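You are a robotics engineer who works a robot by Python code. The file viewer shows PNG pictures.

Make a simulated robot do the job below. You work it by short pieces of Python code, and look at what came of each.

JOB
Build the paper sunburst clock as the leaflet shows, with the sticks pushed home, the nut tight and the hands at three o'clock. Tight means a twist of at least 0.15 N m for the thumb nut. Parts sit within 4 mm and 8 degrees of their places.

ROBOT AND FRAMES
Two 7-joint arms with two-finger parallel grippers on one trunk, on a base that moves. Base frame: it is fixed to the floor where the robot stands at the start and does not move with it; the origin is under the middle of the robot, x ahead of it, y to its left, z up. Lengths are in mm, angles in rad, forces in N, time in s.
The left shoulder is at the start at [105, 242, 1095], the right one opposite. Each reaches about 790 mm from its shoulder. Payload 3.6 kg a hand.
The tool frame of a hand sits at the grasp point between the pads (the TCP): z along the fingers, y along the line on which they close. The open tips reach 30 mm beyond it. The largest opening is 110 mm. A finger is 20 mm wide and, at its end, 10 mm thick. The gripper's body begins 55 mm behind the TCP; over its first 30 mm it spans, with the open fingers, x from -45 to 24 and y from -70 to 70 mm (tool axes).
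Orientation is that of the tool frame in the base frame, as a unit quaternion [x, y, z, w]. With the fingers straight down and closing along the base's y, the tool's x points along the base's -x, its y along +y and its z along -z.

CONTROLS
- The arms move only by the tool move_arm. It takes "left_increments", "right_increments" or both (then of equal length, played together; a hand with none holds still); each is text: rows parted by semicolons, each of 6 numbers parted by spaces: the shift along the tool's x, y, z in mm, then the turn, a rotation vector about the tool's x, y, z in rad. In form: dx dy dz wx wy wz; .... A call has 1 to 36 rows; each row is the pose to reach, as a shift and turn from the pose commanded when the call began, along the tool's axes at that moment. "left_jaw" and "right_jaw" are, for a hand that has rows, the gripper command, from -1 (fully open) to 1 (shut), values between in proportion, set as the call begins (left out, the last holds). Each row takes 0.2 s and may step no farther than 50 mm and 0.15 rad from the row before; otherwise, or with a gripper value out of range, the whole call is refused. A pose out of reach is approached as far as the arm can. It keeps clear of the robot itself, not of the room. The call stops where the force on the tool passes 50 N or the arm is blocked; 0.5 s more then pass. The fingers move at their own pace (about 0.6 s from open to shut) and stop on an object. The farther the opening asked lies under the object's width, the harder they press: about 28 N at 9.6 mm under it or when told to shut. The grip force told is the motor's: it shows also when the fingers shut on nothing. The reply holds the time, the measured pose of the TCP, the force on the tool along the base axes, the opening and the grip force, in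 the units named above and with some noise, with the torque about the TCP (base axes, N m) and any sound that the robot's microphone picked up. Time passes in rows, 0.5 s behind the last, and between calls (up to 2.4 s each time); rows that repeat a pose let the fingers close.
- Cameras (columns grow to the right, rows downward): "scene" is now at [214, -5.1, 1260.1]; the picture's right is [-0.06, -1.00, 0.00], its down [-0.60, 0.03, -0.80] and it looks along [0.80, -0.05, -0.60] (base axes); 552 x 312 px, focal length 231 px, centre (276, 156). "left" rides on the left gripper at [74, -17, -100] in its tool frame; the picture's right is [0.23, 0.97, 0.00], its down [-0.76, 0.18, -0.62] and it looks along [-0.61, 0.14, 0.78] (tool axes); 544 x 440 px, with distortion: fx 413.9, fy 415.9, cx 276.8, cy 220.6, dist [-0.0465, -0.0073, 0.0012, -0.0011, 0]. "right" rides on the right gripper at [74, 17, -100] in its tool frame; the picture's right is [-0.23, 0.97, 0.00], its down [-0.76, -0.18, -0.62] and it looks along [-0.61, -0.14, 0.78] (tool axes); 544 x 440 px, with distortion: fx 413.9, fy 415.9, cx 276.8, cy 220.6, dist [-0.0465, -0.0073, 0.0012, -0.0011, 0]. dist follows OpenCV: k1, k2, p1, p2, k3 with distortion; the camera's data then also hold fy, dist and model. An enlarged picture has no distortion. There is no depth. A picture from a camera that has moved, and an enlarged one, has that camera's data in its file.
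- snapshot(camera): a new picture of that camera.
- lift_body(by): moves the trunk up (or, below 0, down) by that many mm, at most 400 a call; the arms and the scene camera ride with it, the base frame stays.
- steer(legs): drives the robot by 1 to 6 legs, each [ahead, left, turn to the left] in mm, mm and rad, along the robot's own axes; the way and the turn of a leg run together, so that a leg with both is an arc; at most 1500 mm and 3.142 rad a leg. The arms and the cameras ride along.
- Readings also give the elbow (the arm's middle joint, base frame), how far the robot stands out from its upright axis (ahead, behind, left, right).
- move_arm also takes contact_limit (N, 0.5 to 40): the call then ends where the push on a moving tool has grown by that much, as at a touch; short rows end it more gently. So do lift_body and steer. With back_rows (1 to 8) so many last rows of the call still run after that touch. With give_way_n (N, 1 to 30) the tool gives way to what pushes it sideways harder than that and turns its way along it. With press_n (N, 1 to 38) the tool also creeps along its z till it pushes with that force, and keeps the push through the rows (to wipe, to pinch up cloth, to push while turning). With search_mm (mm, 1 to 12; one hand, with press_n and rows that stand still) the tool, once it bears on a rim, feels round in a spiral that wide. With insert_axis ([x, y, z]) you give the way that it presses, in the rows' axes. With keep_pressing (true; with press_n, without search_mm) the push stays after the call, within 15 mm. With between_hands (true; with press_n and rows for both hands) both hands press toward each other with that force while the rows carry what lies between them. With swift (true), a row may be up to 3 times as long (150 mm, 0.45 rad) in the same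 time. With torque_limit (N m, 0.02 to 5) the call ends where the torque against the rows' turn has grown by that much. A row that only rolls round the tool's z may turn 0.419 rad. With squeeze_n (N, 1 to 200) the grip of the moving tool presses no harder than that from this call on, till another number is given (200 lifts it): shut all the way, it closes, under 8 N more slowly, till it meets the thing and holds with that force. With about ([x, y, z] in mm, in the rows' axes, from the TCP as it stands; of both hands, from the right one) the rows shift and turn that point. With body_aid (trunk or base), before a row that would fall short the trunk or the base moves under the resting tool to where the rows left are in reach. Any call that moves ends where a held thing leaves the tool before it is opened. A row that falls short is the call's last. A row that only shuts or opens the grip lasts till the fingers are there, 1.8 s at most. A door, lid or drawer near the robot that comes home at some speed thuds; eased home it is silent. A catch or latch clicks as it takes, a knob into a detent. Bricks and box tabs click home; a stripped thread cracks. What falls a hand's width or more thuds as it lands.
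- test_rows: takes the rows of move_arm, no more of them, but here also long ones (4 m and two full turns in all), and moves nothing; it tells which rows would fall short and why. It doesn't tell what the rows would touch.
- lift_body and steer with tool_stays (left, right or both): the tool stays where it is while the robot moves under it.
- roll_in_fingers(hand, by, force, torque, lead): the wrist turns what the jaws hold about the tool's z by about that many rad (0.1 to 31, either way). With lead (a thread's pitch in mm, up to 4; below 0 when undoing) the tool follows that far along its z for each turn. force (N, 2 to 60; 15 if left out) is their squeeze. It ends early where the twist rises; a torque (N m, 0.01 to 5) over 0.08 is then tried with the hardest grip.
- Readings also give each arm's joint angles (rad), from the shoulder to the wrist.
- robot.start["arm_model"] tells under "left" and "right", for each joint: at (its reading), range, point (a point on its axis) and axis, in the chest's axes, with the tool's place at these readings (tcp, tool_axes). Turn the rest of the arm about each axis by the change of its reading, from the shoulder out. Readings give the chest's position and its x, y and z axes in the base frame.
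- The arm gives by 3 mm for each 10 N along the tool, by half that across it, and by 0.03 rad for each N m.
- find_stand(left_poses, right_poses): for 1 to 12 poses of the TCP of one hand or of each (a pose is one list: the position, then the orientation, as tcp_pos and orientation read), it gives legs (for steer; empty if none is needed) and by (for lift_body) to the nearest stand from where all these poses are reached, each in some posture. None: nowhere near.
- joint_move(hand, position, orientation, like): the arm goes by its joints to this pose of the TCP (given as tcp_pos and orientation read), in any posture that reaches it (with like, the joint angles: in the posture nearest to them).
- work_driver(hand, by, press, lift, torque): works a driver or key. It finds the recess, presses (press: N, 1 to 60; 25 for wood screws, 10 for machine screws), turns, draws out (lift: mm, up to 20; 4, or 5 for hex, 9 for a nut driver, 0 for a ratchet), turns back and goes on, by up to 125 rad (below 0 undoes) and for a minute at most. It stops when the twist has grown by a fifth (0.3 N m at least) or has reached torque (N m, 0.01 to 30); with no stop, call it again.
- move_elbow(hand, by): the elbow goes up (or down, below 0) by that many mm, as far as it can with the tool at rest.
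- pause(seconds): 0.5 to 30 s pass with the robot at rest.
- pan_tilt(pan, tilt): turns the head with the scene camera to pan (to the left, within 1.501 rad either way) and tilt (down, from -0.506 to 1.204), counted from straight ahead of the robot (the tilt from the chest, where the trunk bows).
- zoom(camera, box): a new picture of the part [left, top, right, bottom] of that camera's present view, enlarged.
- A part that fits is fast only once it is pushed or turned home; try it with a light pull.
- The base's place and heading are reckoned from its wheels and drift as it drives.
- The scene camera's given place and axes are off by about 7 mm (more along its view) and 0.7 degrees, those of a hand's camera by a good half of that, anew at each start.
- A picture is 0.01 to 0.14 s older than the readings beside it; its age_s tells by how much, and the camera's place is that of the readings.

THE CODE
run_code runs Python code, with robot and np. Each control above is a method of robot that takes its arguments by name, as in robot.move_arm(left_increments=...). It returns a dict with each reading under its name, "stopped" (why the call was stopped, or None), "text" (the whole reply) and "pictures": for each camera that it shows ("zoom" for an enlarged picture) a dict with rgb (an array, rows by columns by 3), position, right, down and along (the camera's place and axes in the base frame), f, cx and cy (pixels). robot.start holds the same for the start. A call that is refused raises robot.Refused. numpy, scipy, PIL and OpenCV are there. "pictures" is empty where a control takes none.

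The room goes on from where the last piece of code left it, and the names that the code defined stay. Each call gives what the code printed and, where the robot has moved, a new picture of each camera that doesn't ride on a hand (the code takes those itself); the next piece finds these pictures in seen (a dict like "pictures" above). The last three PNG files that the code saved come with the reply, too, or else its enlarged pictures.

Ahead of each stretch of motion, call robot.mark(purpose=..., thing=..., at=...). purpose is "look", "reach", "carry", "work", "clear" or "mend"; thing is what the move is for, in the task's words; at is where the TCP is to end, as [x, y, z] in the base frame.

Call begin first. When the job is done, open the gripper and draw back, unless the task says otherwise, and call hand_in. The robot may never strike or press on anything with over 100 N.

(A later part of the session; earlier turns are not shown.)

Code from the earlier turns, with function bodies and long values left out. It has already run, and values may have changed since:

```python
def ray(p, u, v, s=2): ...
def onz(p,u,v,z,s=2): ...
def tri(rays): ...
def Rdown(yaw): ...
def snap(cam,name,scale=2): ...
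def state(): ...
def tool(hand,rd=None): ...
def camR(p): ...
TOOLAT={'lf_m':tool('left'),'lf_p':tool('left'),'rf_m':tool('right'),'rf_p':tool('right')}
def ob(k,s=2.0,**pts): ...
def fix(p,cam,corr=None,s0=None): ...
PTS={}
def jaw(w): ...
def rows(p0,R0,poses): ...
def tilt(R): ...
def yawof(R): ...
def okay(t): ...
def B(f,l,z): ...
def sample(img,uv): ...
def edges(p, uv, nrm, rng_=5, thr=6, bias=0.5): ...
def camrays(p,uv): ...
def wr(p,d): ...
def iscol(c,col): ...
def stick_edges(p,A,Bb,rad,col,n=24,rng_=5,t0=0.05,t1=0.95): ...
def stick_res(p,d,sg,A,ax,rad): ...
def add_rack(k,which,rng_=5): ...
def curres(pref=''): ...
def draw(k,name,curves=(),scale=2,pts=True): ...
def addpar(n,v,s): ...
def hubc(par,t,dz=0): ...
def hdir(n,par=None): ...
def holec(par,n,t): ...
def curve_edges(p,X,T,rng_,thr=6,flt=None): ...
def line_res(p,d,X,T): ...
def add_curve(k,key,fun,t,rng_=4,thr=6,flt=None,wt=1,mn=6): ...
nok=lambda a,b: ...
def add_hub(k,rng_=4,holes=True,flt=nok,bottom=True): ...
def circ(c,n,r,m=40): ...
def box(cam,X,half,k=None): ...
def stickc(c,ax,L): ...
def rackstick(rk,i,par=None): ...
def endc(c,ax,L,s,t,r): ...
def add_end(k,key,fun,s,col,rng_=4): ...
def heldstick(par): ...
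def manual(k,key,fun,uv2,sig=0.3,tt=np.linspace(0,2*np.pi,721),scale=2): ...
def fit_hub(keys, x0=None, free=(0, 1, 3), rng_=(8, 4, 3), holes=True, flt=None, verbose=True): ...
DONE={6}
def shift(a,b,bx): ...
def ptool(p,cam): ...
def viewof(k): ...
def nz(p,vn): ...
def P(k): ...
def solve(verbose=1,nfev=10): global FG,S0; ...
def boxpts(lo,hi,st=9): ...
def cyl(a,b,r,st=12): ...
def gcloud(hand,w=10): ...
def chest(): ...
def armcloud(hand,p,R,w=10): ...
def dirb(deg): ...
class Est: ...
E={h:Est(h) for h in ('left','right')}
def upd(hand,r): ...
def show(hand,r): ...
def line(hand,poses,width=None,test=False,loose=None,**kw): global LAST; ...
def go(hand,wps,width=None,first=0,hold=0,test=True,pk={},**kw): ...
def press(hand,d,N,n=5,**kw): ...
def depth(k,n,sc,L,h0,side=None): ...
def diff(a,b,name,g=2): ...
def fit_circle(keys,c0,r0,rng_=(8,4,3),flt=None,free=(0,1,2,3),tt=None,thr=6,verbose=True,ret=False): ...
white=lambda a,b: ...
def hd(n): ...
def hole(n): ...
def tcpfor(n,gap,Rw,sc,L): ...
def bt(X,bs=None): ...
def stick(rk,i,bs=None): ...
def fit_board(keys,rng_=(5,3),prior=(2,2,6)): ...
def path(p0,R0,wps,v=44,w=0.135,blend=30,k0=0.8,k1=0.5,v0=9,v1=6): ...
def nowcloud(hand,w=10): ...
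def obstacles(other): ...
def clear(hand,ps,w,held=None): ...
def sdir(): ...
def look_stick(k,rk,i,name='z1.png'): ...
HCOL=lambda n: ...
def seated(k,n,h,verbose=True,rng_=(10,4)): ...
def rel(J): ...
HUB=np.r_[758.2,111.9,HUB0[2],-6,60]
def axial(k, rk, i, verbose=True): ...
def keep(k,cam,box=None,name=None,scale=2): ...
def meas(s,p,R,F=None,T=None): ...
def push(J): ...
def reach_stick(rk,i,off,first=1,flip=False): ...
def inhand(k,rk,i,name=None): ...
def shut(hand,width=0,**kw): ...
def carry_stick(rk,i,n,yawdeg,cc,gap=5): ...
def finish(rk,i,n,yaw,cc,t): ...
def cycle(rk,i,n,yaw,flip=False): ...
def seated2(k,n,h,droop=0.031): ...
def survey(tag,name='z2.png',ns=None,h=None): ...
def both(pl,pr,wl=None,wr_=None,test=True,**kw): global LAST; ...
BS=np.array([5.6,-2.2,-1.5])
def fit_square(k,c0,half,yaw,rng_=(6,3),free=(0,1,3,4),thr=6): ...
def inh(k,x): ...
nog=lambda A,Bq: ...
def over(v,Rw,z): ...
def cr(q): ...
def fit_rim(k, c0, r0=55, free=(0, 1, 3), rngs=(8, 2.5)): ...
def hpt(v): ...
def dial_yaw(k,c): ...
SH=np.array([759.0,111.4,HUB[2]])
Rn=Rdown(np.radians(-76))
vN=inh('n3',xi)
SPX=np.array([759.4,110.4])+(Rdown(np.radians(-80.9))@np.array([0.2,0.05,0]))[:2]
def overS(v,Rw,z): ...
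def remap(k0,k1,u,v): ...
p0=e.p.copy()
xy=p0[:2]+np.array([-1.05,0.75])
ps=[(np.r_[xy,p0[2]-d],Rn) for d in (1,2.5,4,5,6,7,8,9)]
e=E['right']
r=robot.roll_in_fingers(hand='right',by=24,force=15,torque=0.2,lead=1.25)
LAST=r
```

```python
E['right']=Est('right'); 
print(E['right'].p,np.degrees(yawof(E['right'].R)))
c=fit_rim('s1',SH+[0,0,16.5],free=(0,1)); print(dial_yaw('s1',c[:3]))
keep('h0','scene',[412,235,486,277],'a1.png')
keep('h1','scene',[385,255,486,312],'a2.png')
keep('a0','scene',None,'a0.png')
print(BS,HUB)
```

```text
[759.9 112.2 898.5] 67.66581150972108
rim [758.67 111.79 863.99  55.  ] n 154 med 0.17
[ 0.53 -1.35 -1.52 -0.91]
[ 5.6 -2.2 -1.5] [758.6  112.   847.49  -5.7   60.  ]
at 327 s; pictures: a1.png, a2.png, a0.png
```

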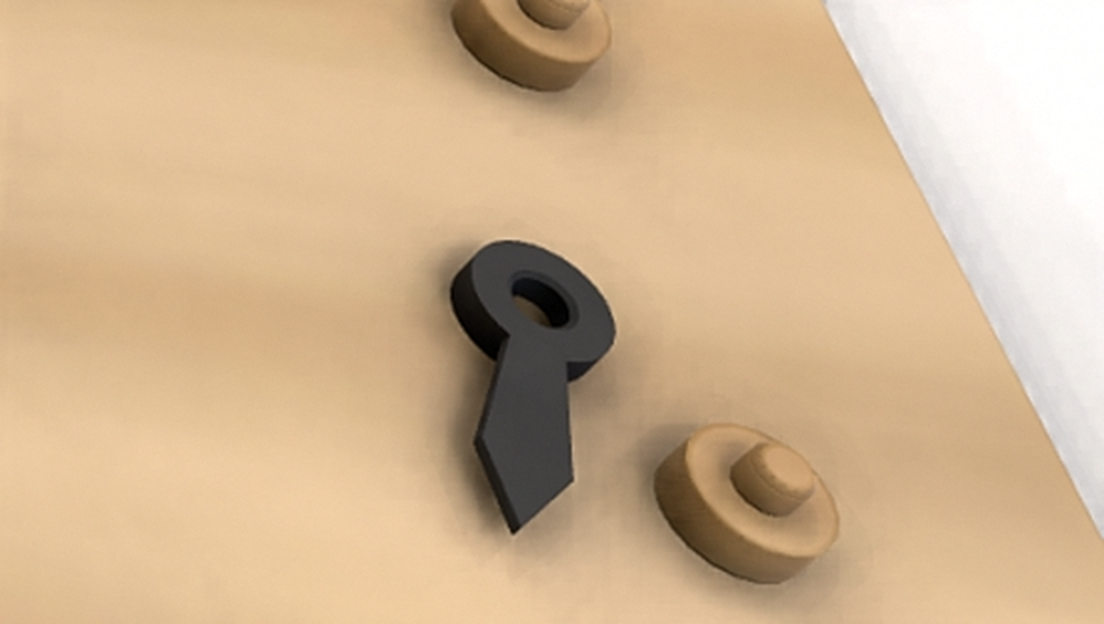

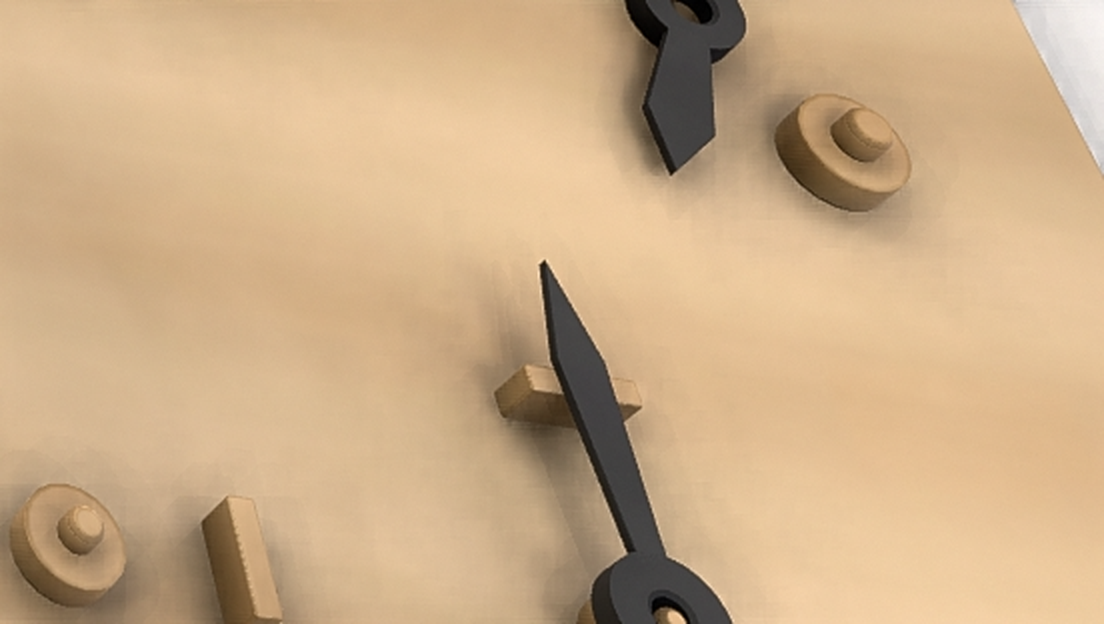

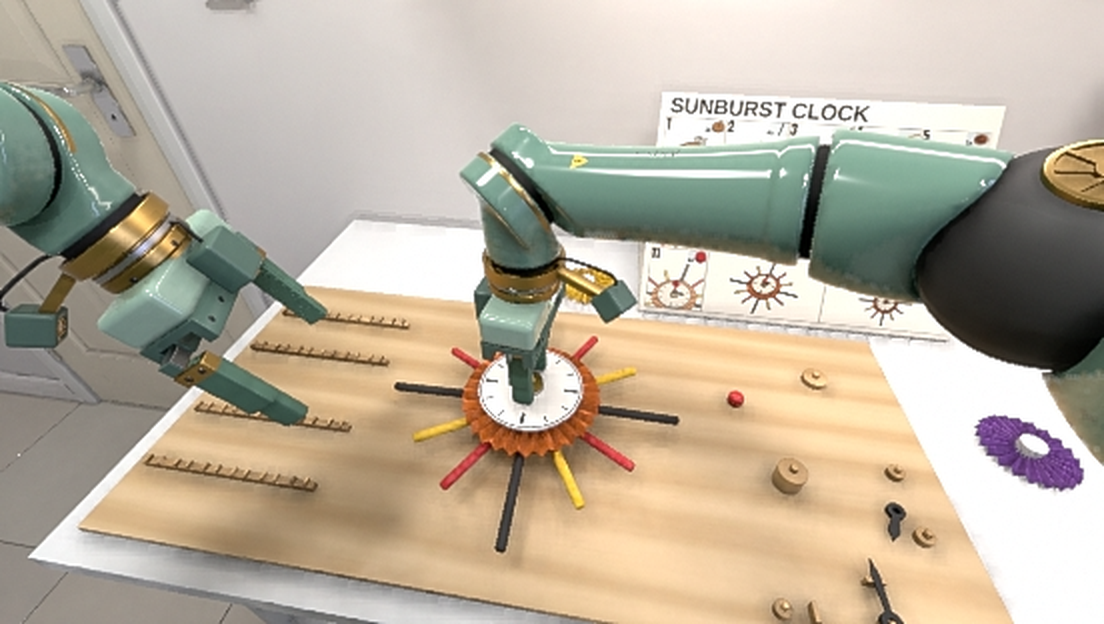

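```python
p=P('h0')
HH=onz(p,544,299,817); HT=onz(p,515,532,817); print(HH,HT,np.linalg.norm(HT-HH),np.degrees(np.arctan2(*(HT-HH)[1::-1])))
x=fit_circle(['h0'],HH,9.5,rng_=(6,4),free=(0,1,3)); x2=fit_circle(['h0'],HH,4,rng_=(4,3),free=(0,1,3))
print('wide',onz(p,484,432,817),onz(p,574,480,817))
PG3=onz(p,783,469,824); print(PG3,np.linalg.norm((PG3-HH)[:2]),np.degrees(np.arctan2(*(PG3-HH)[1::-1])))
x3=fit_circle(['h0'],onz(p,755,488,817),10,rng_=(6,4),free=(0,1,3))
print(bt(PTS['hourhole']),bt(PTS['peg2']),bt(PTS['peg3']),bt(PTS['minpeg']),bt(PTS['mintip']))
draw('h0','a1.png',[circ(x[:3],[0,0,1],x[3]),circ(x[:3]-[0,0,6],[0,0,1],x[3]),circ(x2[:3],[0,0,1],x2[3]),circ(x3[:3],[0,0,1],x3[3])],pts=False)
p=P('h1'); print('min',onz(p,672,615,825),onz(p,545,262,825))
keep('k0','scene',[180,150,350,282],'a2.png')
```

```text
[ 606.36 -222.82  817.  ] [ 579.85 -199.62  817.  ] 35.22219641638294 138.82242126957914
circle [ 606.25 -222.51  817.      8.02] n 109 med 0.03
circle [ 606.34 -222.77  817.      3.83] n 113 med 0.07
wide [ 591.52 -203.93  817.  ] [ 584.8 -211.   817. ]
[ 580.65 -231.52  824.  ] 27.15009081376164 -161.3086577857664
circle [ 580.79 -231.55  817.      9.54] n 60 med 0.27
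[ 606.49 -221.48  817.27] [ 642.81 -247.98  823.67] [ 580.27 -230.22  824.49] [ 518.98 -151.12  825.04] [ 566.04 -164.25  824.8 ]
min [ 519.95 -152.03  825.  ] [ 566.86 -164.41  825.  ]
at 327 s; pictures: a1.png, a2.png
```

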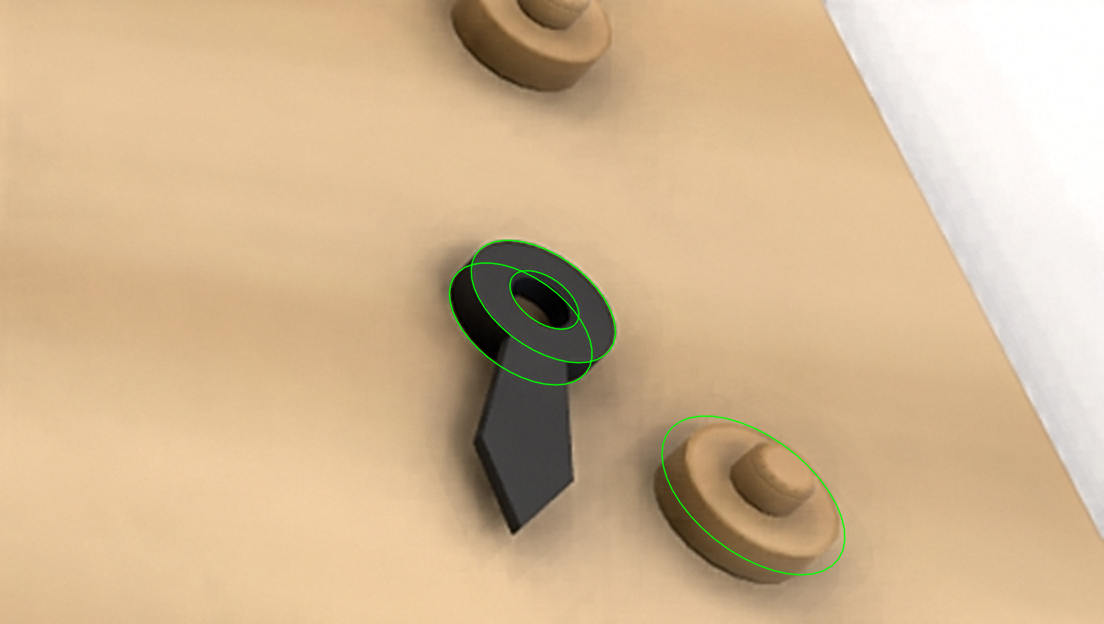

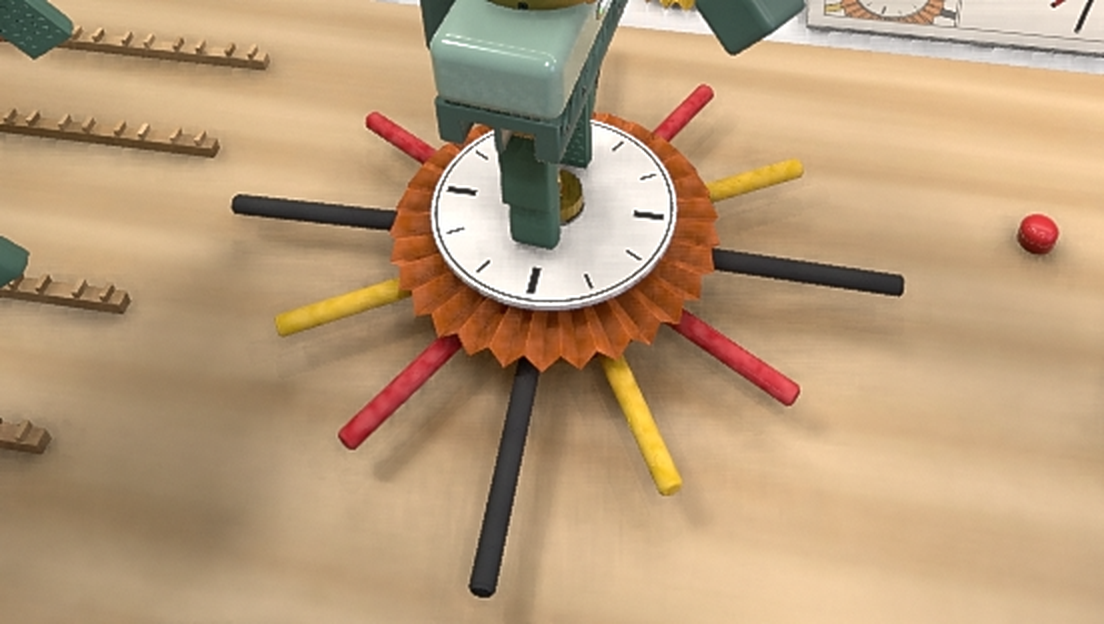

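```python
e=E['right']; upd('right',LAST)
HH=np.array([606.3,-222.7,817.0]); Rh=Rdown(np.radians(156.8))
tg=HH-Rh@np.array([-3.0,0,0]); tg[2]=866
y0=np.degrees(yawof(e.R))
wps=[(np.r_[e.p[:2],950],e.R),(np.r_[tg[:2]+[18,40],935],Rdown(np.radians(152))),(tg,Rh)]
ps=path(e.p,e.R,wps,blend=[16,45]); print(np.array([np.r_[p,np.degrees(yawof(R))] for p,R in ps]).round())
t=robot.test_rows(right_increments=rows(e.p,e.R,ps)); print(t['text'])
print(clear('right',ps[2:],38))
```

```text
[[ 759.  112.  912.   68.]
 [ 759.  112.  941.   68.]
 [ 747.   86.  949.   75.]
 [ 736.   59.  947.   83.]
 [ 724.   33.  946.   90.]
 [ 712.    6.  945.   98.]
 [ 700.  -20.  943.  105.]
 [ 688.  -47.  942.  113.]
 [ 676.  -73.  941.  121.]
 [ 664. -100.  939.  128.]
 [ 653. -126.  938.  136.]
 [ 641. -153.  936.  143.]
 [ 627. -184.  923.  151.]
 [ 618. -204.  900.  154.]
 [ 613. -214.  883.  156.]
 [ 611. -220.  872.  156.]
 [ 609. -224.  866.  157.]]
every row is in reach
[150. 152.  31.]
at 327 s; pictures: scene
```

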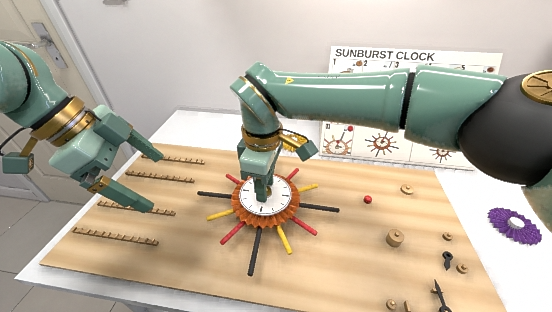

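```python
robot.mark(purpose='reach',thing='hour hand',at=[float(tg[0]),float(tg[1]),842.5])
r=line('right',ps,width=33)
keep('h2','right',box('right',HH+np.array([-8,5,0]),110),'a1.png')
keep('a2','left',box('left',SH+[0,0,30],45),'a2.png')
print(r['right_joint angles'])
```

```text
right t 331.1 p [ 609.5 -226.1  865.1] est [ 608.78 -225.63  865.88] yaw 156.91 tilt [0.05 0.12] F [0.2, -0.1, -0.3]  T [0.0, 0.0, 0.0] w 32.7 g 0.1
[2.171, 0.977, -2.15, 1.981, -1.915, 1.473, 0.646]
at 331 s; pictures: scene, a1.png, a2.png
```

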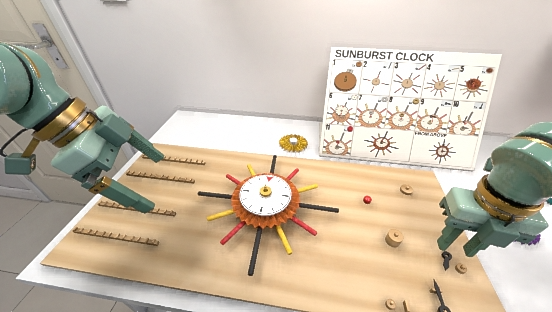

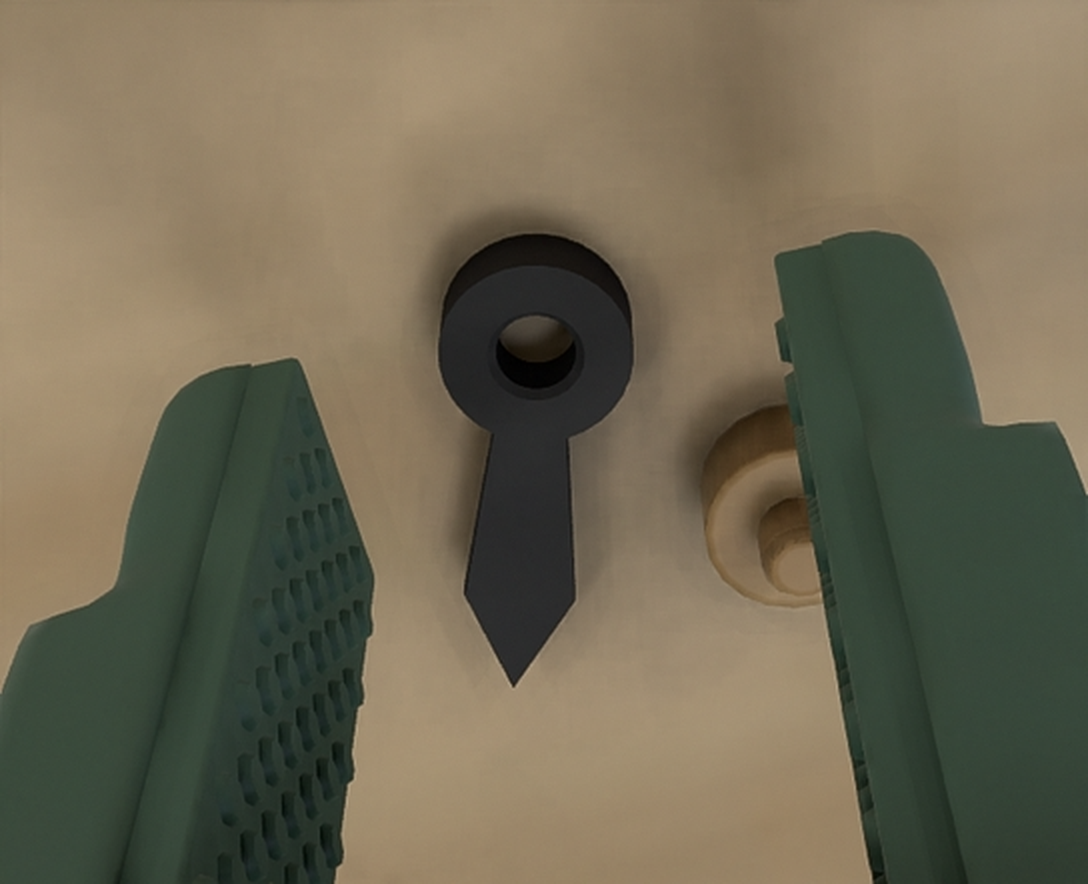

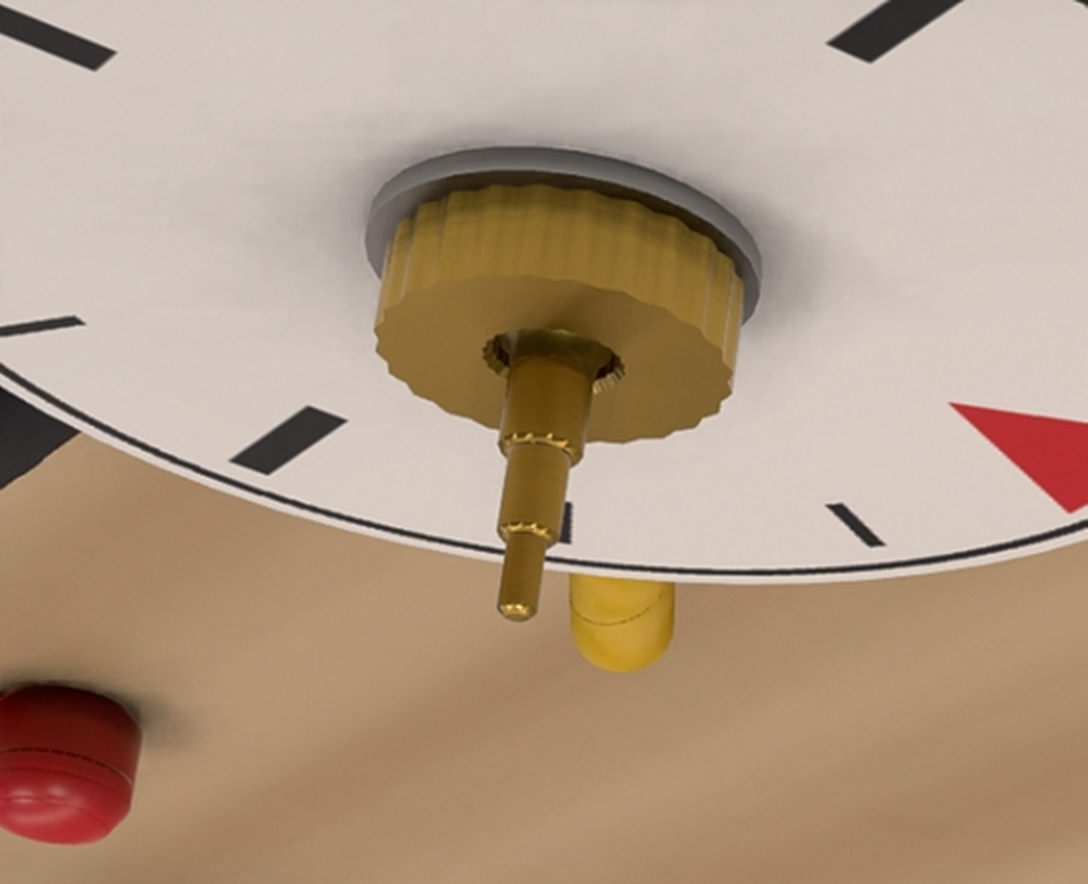

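```python
def ontool(k,u,v,zt):
    t,R=TOOLAT[k]; o,d=ray(P(k),u,v); o=R.T@(o-t); d=R.T@d; return o+d*(zt-o[2])/d[2]
for zt in (48,49,50):
    a=ontool('h2',537,356,zt); b=ontool('h2',514,687,zt); print(zt,a,b,np.degrees(np.arctan2(*(b-a)[1::-1])),'dia',np.linalg.norm(ontool('h2',439,352,zt)-ontool('h2',634,350,zt)),'peg',ontool('h2',800,565,zt-7),ontool('h2',706,520,zt-1.5))
keep('s1','scene',[210,165,324,229],'a3.png')
c=fit_rim('s1',SH+[0,0,16.5],free=(0,1)); print(dial_yaw('s1',c[:3]))
print(DONE)
h=HUB.copy(); 
survey('v9','a2.png',None,h)
```

```text
48 [-3.03 -2.9  48.  ] [-35.11 -12.87  48.  ] -162.74419100512787 dia 15.83793607915759 peg [-23.22  14.87  41.  ] [-20.55   7.69  46.5 ]
49 [-3.53 -3.04 49.  ] [-35.83 -13.07  49.  ] -162.74419100512787 dia 15.944080057783657 peg [-23.89  14.86  42.  ] [-21.18   7.63  47.5 ]
50 [-4.03 -3.17 50.  ] [-36.54 -13.27  50.  ] -162.74419100512787 dia 16.050224036409716 peg [-24.55  14.84  43.  ] [-21.8    7.57  48.5 ]
rim [758.69 111.81 863.99  55.  ] n 180 med 0.16
[-0.81 -1.14 -1.43 -1.14]
{0, 1, 2, 3, 4, 5, 6, 7, 8, 9, 10, 11}
0 not seen | 1 depth 25.6 swing 3.2 | 2 depth 25.5 swing 0.6 | 3 depth 25.4 swing 0.4 | 4 depth 25.5 swing 1.3 | 5 depth 25.7 swing 2.2 | 6 depth 26.0 swing 1.8 | 7 depth 26.1 swing -0.1 | 8 depth 26.0 swing 0.0 | 9 depth 26.1 swing 0.2 | 10 depth 26.1 swing -0.4 | 11 depth 26.1 swing 3.0 |
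at 331 s; pictures: a3.png, a2.png
```

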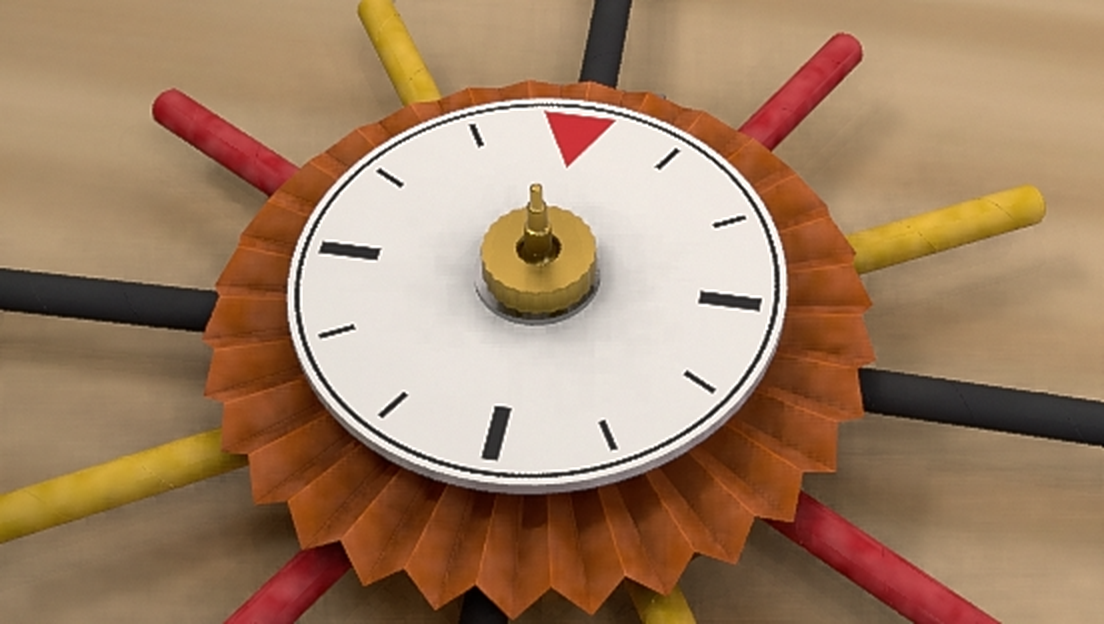

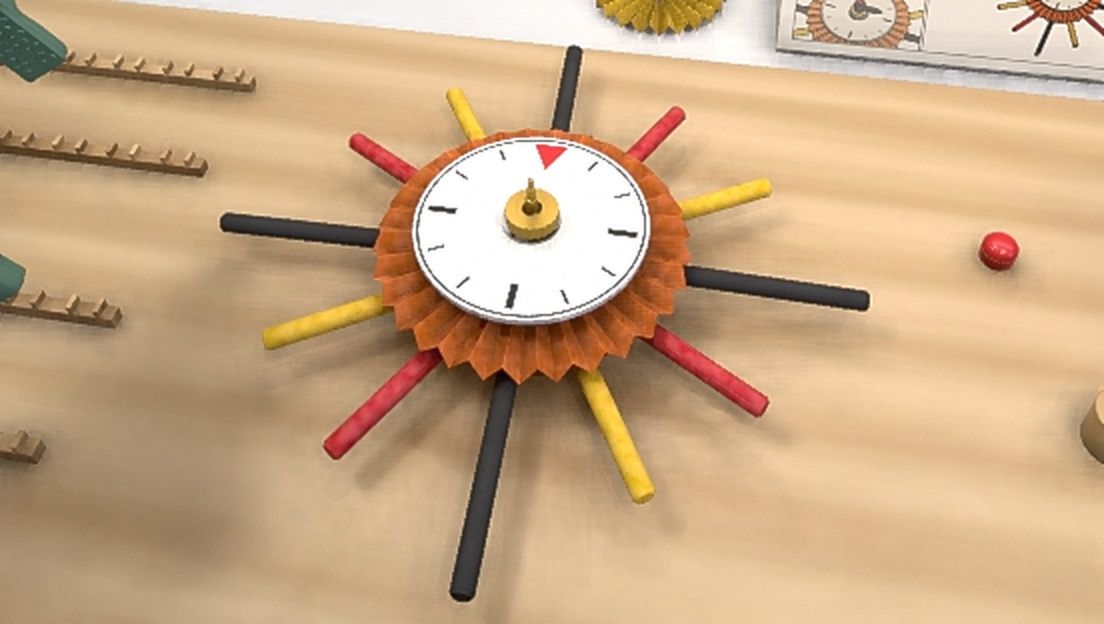

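```python
e=E['right']
tg=e.p+e.R@np.array([-0.5,-3.0,0]); tg[2]=842.6
robot.mark(purpose='reach',thing='hour hand',at=[float(a) for a in tg])
r=go('right',[(tg,Rh)],width=27)
keep('h3','right',box('right',hpt(np.array([-11,-3,25.3])),120),'a1.png')
```

```text
right t 332.1 p [ 609.2 -220.9  843. ] est [ 609.17 -222.06  842.81] yaw 156.85 tilt [-0.01 -0.1 ] F [-0.2, -0.5, -0.1]  T [-0.03, -0.03, 0.01] w 26.7 g 0.0
at 332 s; pictures: scene, a1.png
```

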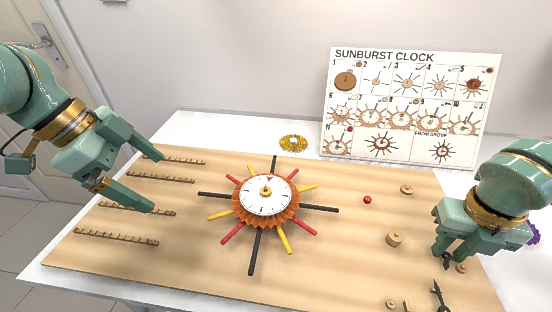

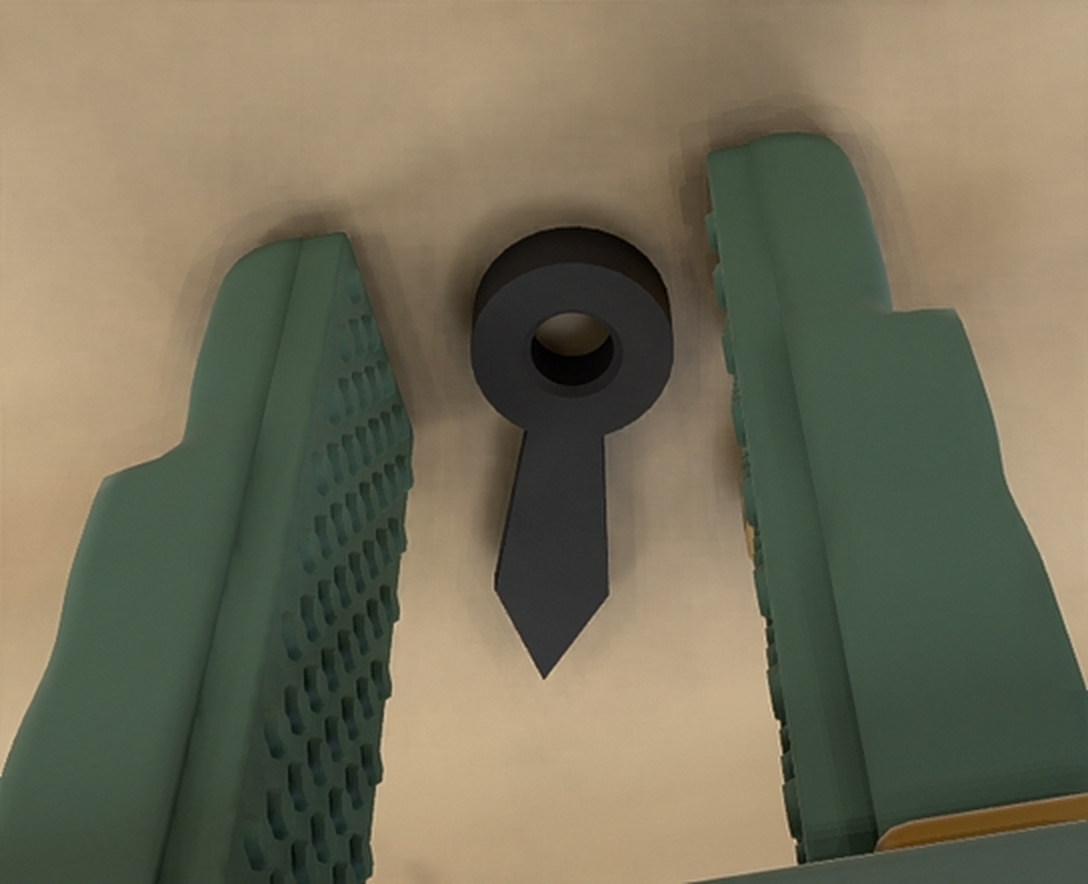

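```python
print(ontool('h3',573,352,25.7),np.linalg.norm(ontool('h3',471,349,25.7)-ontool('h3',674,347,25.7)))
r=shut('right',0)
keep('h4','right',box('right',hpt(np.array([-11,-3,25.3])),120),'a1.png')
t,R=TOOLAT['h4']
xo=fit_circle(['h4'],t+R@np.array([-3,0,25.7]),3.85,rng_=(12,6,3),thr=3,free=(0,1,3)); inh('h4',xo)
draw('h4','a2.png',[circ(xo[:3],[0,0,1],xo[3]),circ(xo[:3],[0,0,1],8),circ(xo[:3]-[0,0,6],[0,0,1],8)],pts=False)
```

```text
[-2.29  1.19 25.7 ] 15.953362262063925
right t 332.6 p [ 608.8 -220.8  842.6] est [ 608.9  -221.76  842.77] yaw 156.87 tilt [-0.02 -0.14] F [0.0, 0.4, 0.3] [0.06, 0.08, -0.05] T [0.01, -0.01, 0.0] w 14.8 g 28.3
circle [ 605.67 -220.66  817.05    3.32] n 123 med 0.02
   in tool [-2.53  0.07 25.7 ]
at 333 s; pictures: scene, a1.png, a2.png
```

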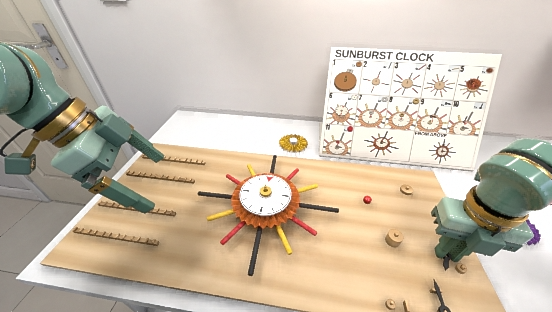

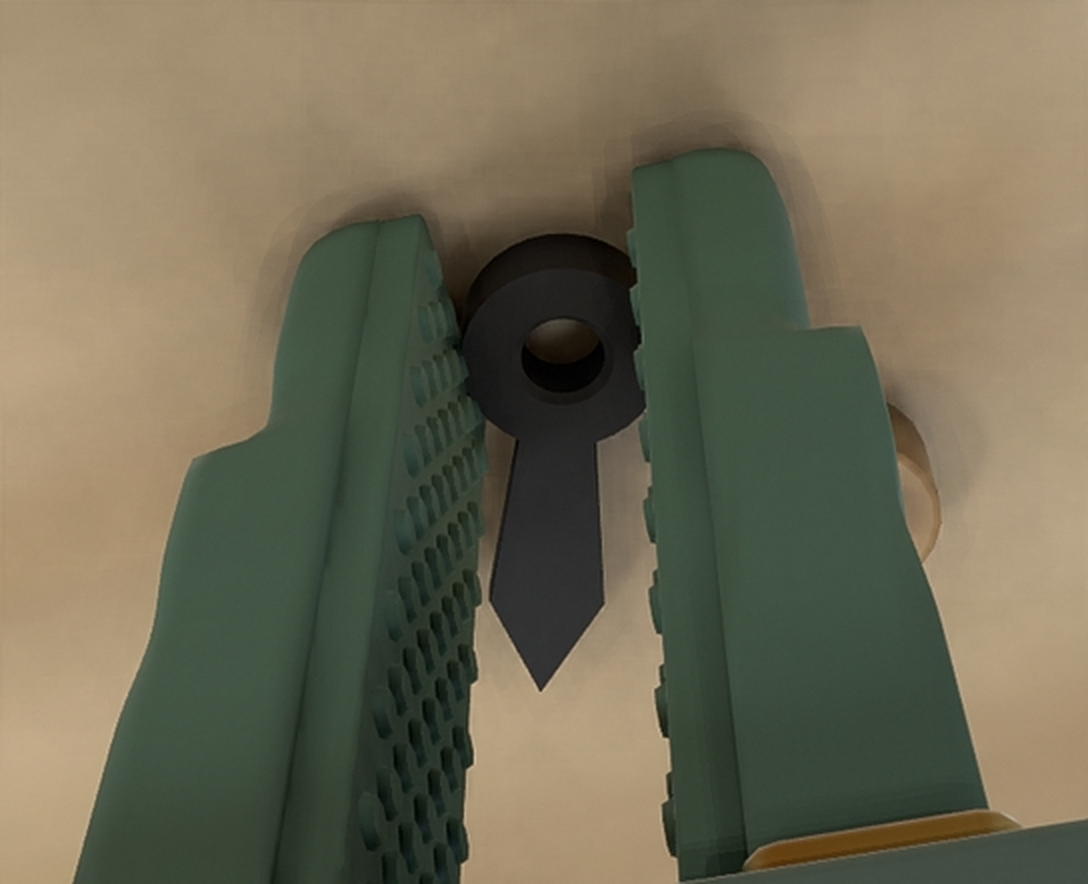

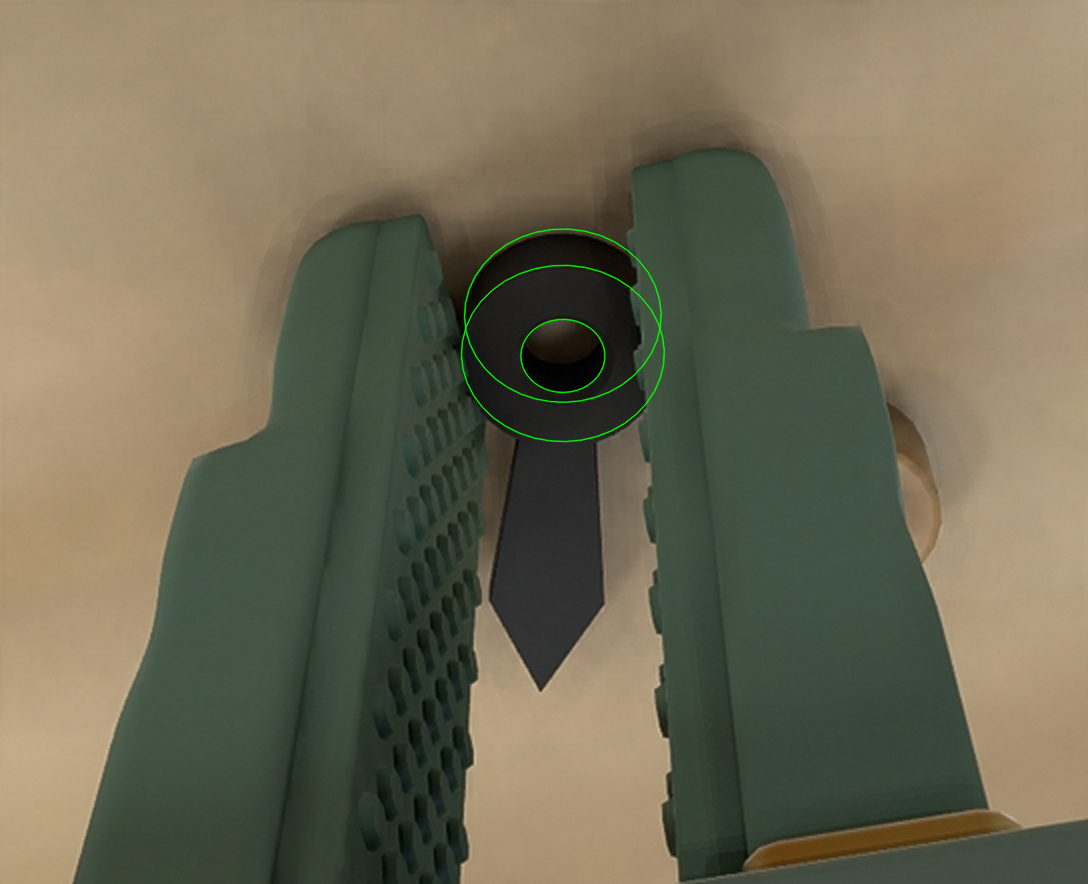

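```python
vH=ontool('h4',563,359,25.7); vT=ontool('h4',540.5,691,25.7); d=vT-vH; print(vH,vT,np.degrees(np.arctan2(d[1],d[0])))
def head_of(Rw,d): w=Rw@d; return np.degrees(np.arctan2(w[1],w[0]))
e=E['right']; print('now',head_of(e.R,d))
yp=np.degrees(yawof(e.R))+((-105.6-head_of(e.R,d))%360); Rp=Rdown(np.radians(yp)); print(yp,head_of(Rp,d))
SPX=np.array([758.6,110.8])
vHb=vH+[0,0,6]
a=overS(vHb,Rp,68); b=overS(vHb,Rp,48.5)
wps=[(np.r_[e.p[:2],895],Rh),(np.r_[a[:2]+[-22,-50],953],Rdown(np.radians(yp-12))),(a,Rp),(b,Rp)]
ps=path(e.p,e.R,wps,blend=[30,40,12],v1=3.5); print(np.array([np.r_[p,np.degrees(yawof(R))] for p,R in ps]).round())
print(clear('right',ps,16))
robot.mark(purpose='carry',thing='hour hand',at=[float(q) for q in overS(vHb,Rp,26.5)])
r=line('right',ps,test=True)
keep('h5','right',box('right',hpt(vH),50),'a1.png')
keep('h6','left',box('left',SH+[0,0,42],40),'a2.png')
```

```text
[-2.81  0.05 25.7 ] [-36.28  -9.79  25.7 ] -163.61239545289666
now 140.4818412904234
270.78763981862517 -105.5999647284782
[[ 609. -222.  856.  157.]
 [ 610. -218.  883.  158.]
 [ 620. -198.  900.  165.]
 [ 629. -177.  904.  173.]
 [ 638. -157.  908. -180.]
 [ 647. -136.  912. -173.]
 [ 656. -115.  917. -165.]
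 [ 666.  -95.  921. -158.]
 [ 675.  -74.  925. -150.]
 [ 684.  -53.  929. -143.]
 [ 693.  -33.  933. -136.]
 [ 703.  -12.  938. -128.]
 [ 712.    8.  942. -121.]
 [ 721.   29.  946. -114.]
 [ 731.   51.  949. -106.]
 [ 741.   74.  951.  -99.]
 [ 750.   94.  949.  -94.]
 [ 756.  107.  947.  -91.]
 [ 758.  113.  939.  -89.]
 [ 759.  114.  932.  -89.]
 [ 759.  114.  928.  -89.]]
[ 85. 138.   6.]
right t 337.1 p [760.4 115.  926.7] est [759.85 114.03 927.23] yaw -89.52 tilt [-0.06  0.02] F [0.6, -0.4, -0.6]  T [-0.03, -0.04, 0.0] w 14.8 g 28.2
at 337 s; pictures: scene, a1.png, a2.png
```

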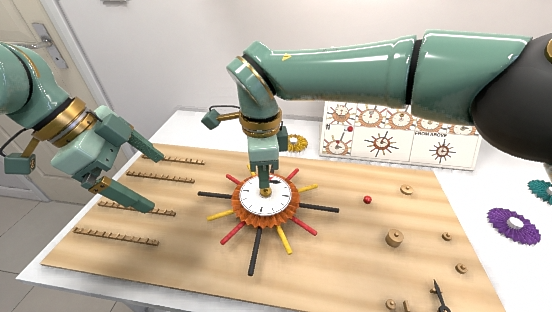

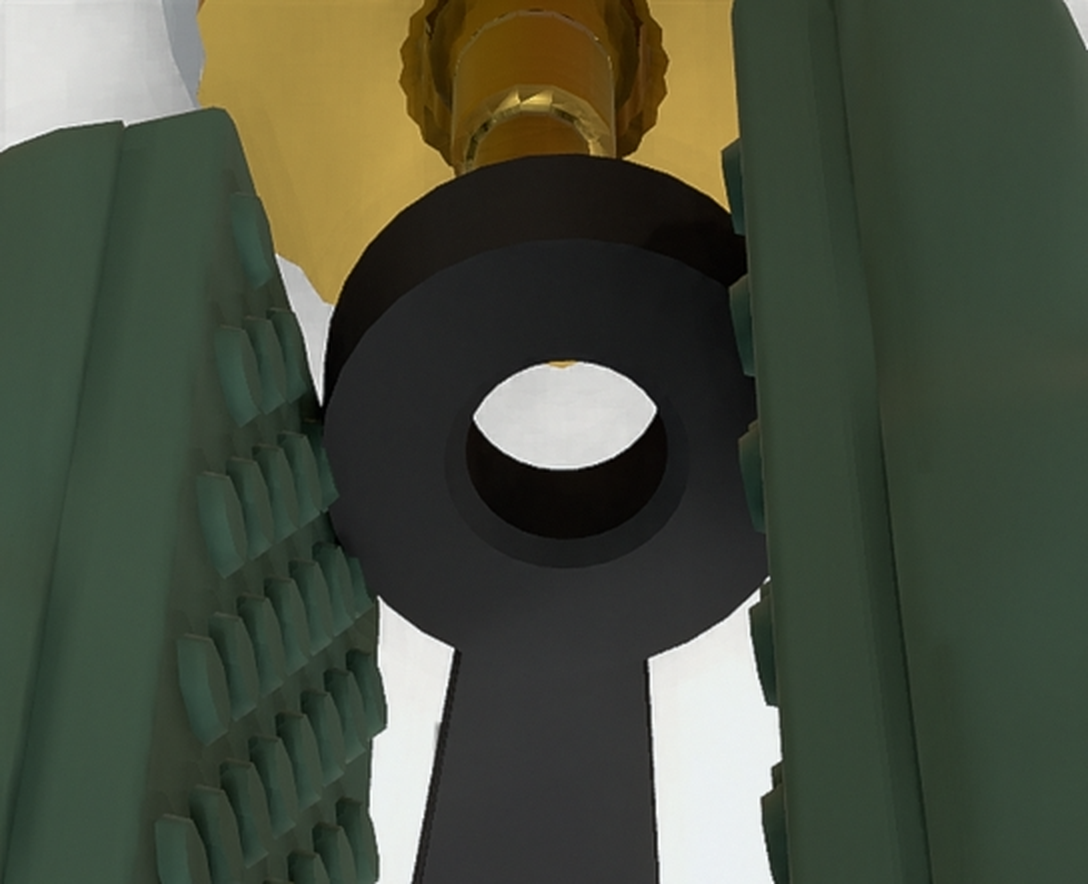

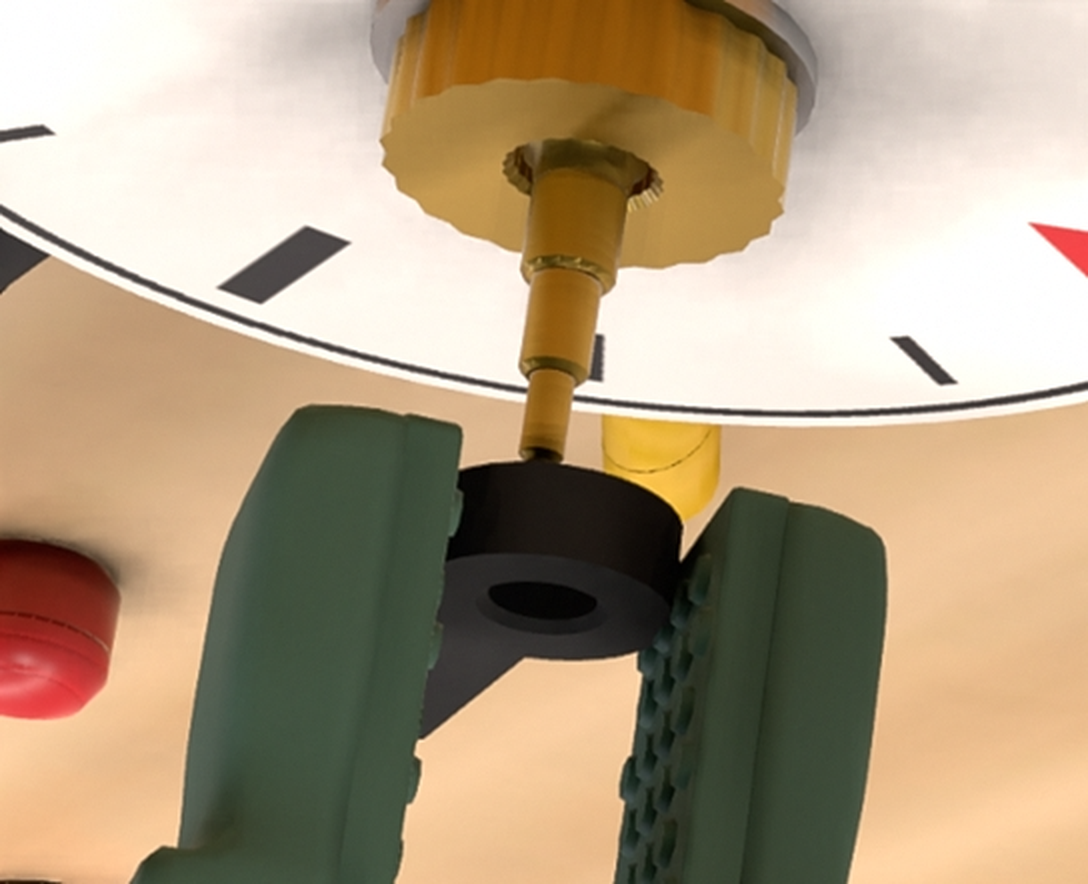

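```python
def T2(kr,ur,vr,kl,ul,vl): return tri([ray(P(kr),ur,vr),ray(P(kl),ul,vl)])
H_=T2('h5',567,462,'h6',541,607); T_=T2('h5',561,339,'h6',543,458); N_=T2('h5',534,64,'h6',584,177)
print(H_,T_,N_); print(T_[0]-H_[0],N_[0]-H_[0])
t,R=TOOLAT['h5']; print(R.T@(H_[0]-t),R.T@(T_[0]-t),R.T@(N_[0]-t))
print(ontool('h5',567,462,25.7))
```

```text
(array([760.4 , 109.09, 899.27]), [0.22, 0.22]) (array([759.67, 107.78, 888.84]), [0.04, 0.04]) (array([759.13, 109.42, 870.16]), [0.15, 0.15])
[ -0.73  -1.32 -10.43] [ -1.28   0.33 -29.11]
[-4.32 -0.08 28.08] [-5.63 -0.82 38.52] [-3.97 -1.32 57.19]
[-3.02  0.03 25.7 ]
at 337 s; pictures: none, as the robot has not moved
```

```python
e=E['right']; p0=e.p.copy()
xy=p0[:2]+np.array([-1.1,0.35])
ps=[(np.r_[xy,z],Rp) for z in (925.5,922,918,914.6)]
r=line('right',ps,contact_limit=2.5)
keep('h5','right',box('right',hpt(vH),50),'a1.png')
keep('h6','left',box('left',SH+[0,0,37],36),'a2.png')
```

```text
right t 338.3 p [759.4 114.  914.1] est [759.1  114.17 914.56] yaw -89.18 tilt [-0.03  0.04] F [-0.1, 0.5, 0.5]  T [0.0, -0.02, 0.03] w 14.8 g 27.9
at 338 s; pictures: scene, a1.png, a2.png
```

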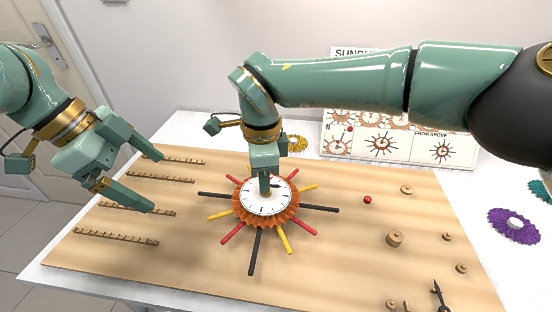

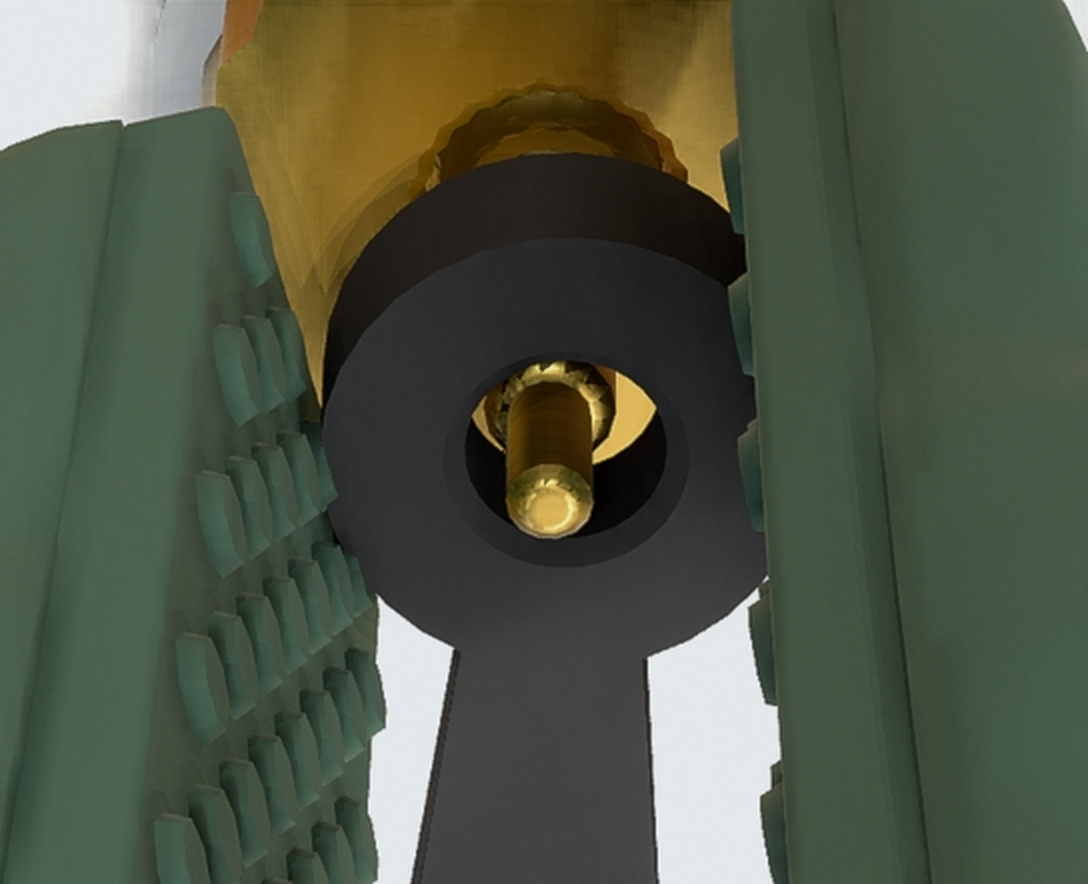

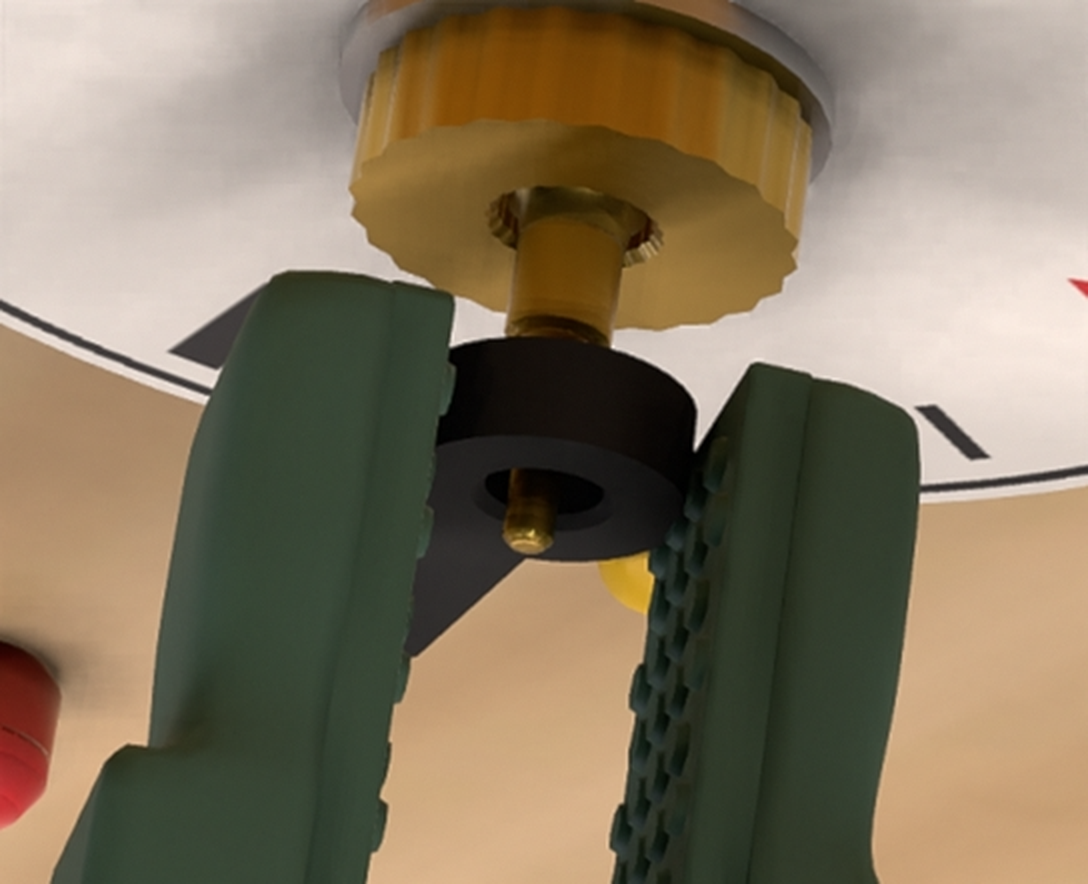

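```python
H_=T2('h5',566,461,'h6',543.5,498); T_=T2('h5',549.5,508,'h6',527.5,544); dd=T_[0]-H_[0]; print(H_,T_,dd)
assert np.linalg.norm(dd[:2])<1.3
e=E['right']; p0=e.p.copy(); xy=p0[:2]+dd[:2]
robot.mark(purpose='work',thing='hour hand',at=[float(xy[0]),float(xy[1]),905.5])
ps=[(np.r_[xy,p0[2]-d_],Rp) for d_ in (0.7,2,3.5,5,6.5,8,9.5,11)]
r=line('right',ps,contact_limit=3)
keep('h5','right',box('right',hpt(vH),50),'a1.png')
keep('h6','left',box('left',SH+[0,0,34],36),'a2.png')
```

```text
(array([759.61, 109.49, 886.98]), [0.11, 0.11]) (array([759.08, 109.64, 889.99]), [0.1, 0.1]) [-0.53  0.15  3.01]
right t 340.3 p [759.7 114.  905.3] est [758.93 114.07 903.91] yaw -89.20 tilt [ 0.01 -0.03] F [-0.7, 0.9, 1.8]  T [0.08, -0.01, -0.01] w 14.8 g 28.3
    ['heard: snap']
at 340 s; pictures: scene, a1.png, a2.png
```

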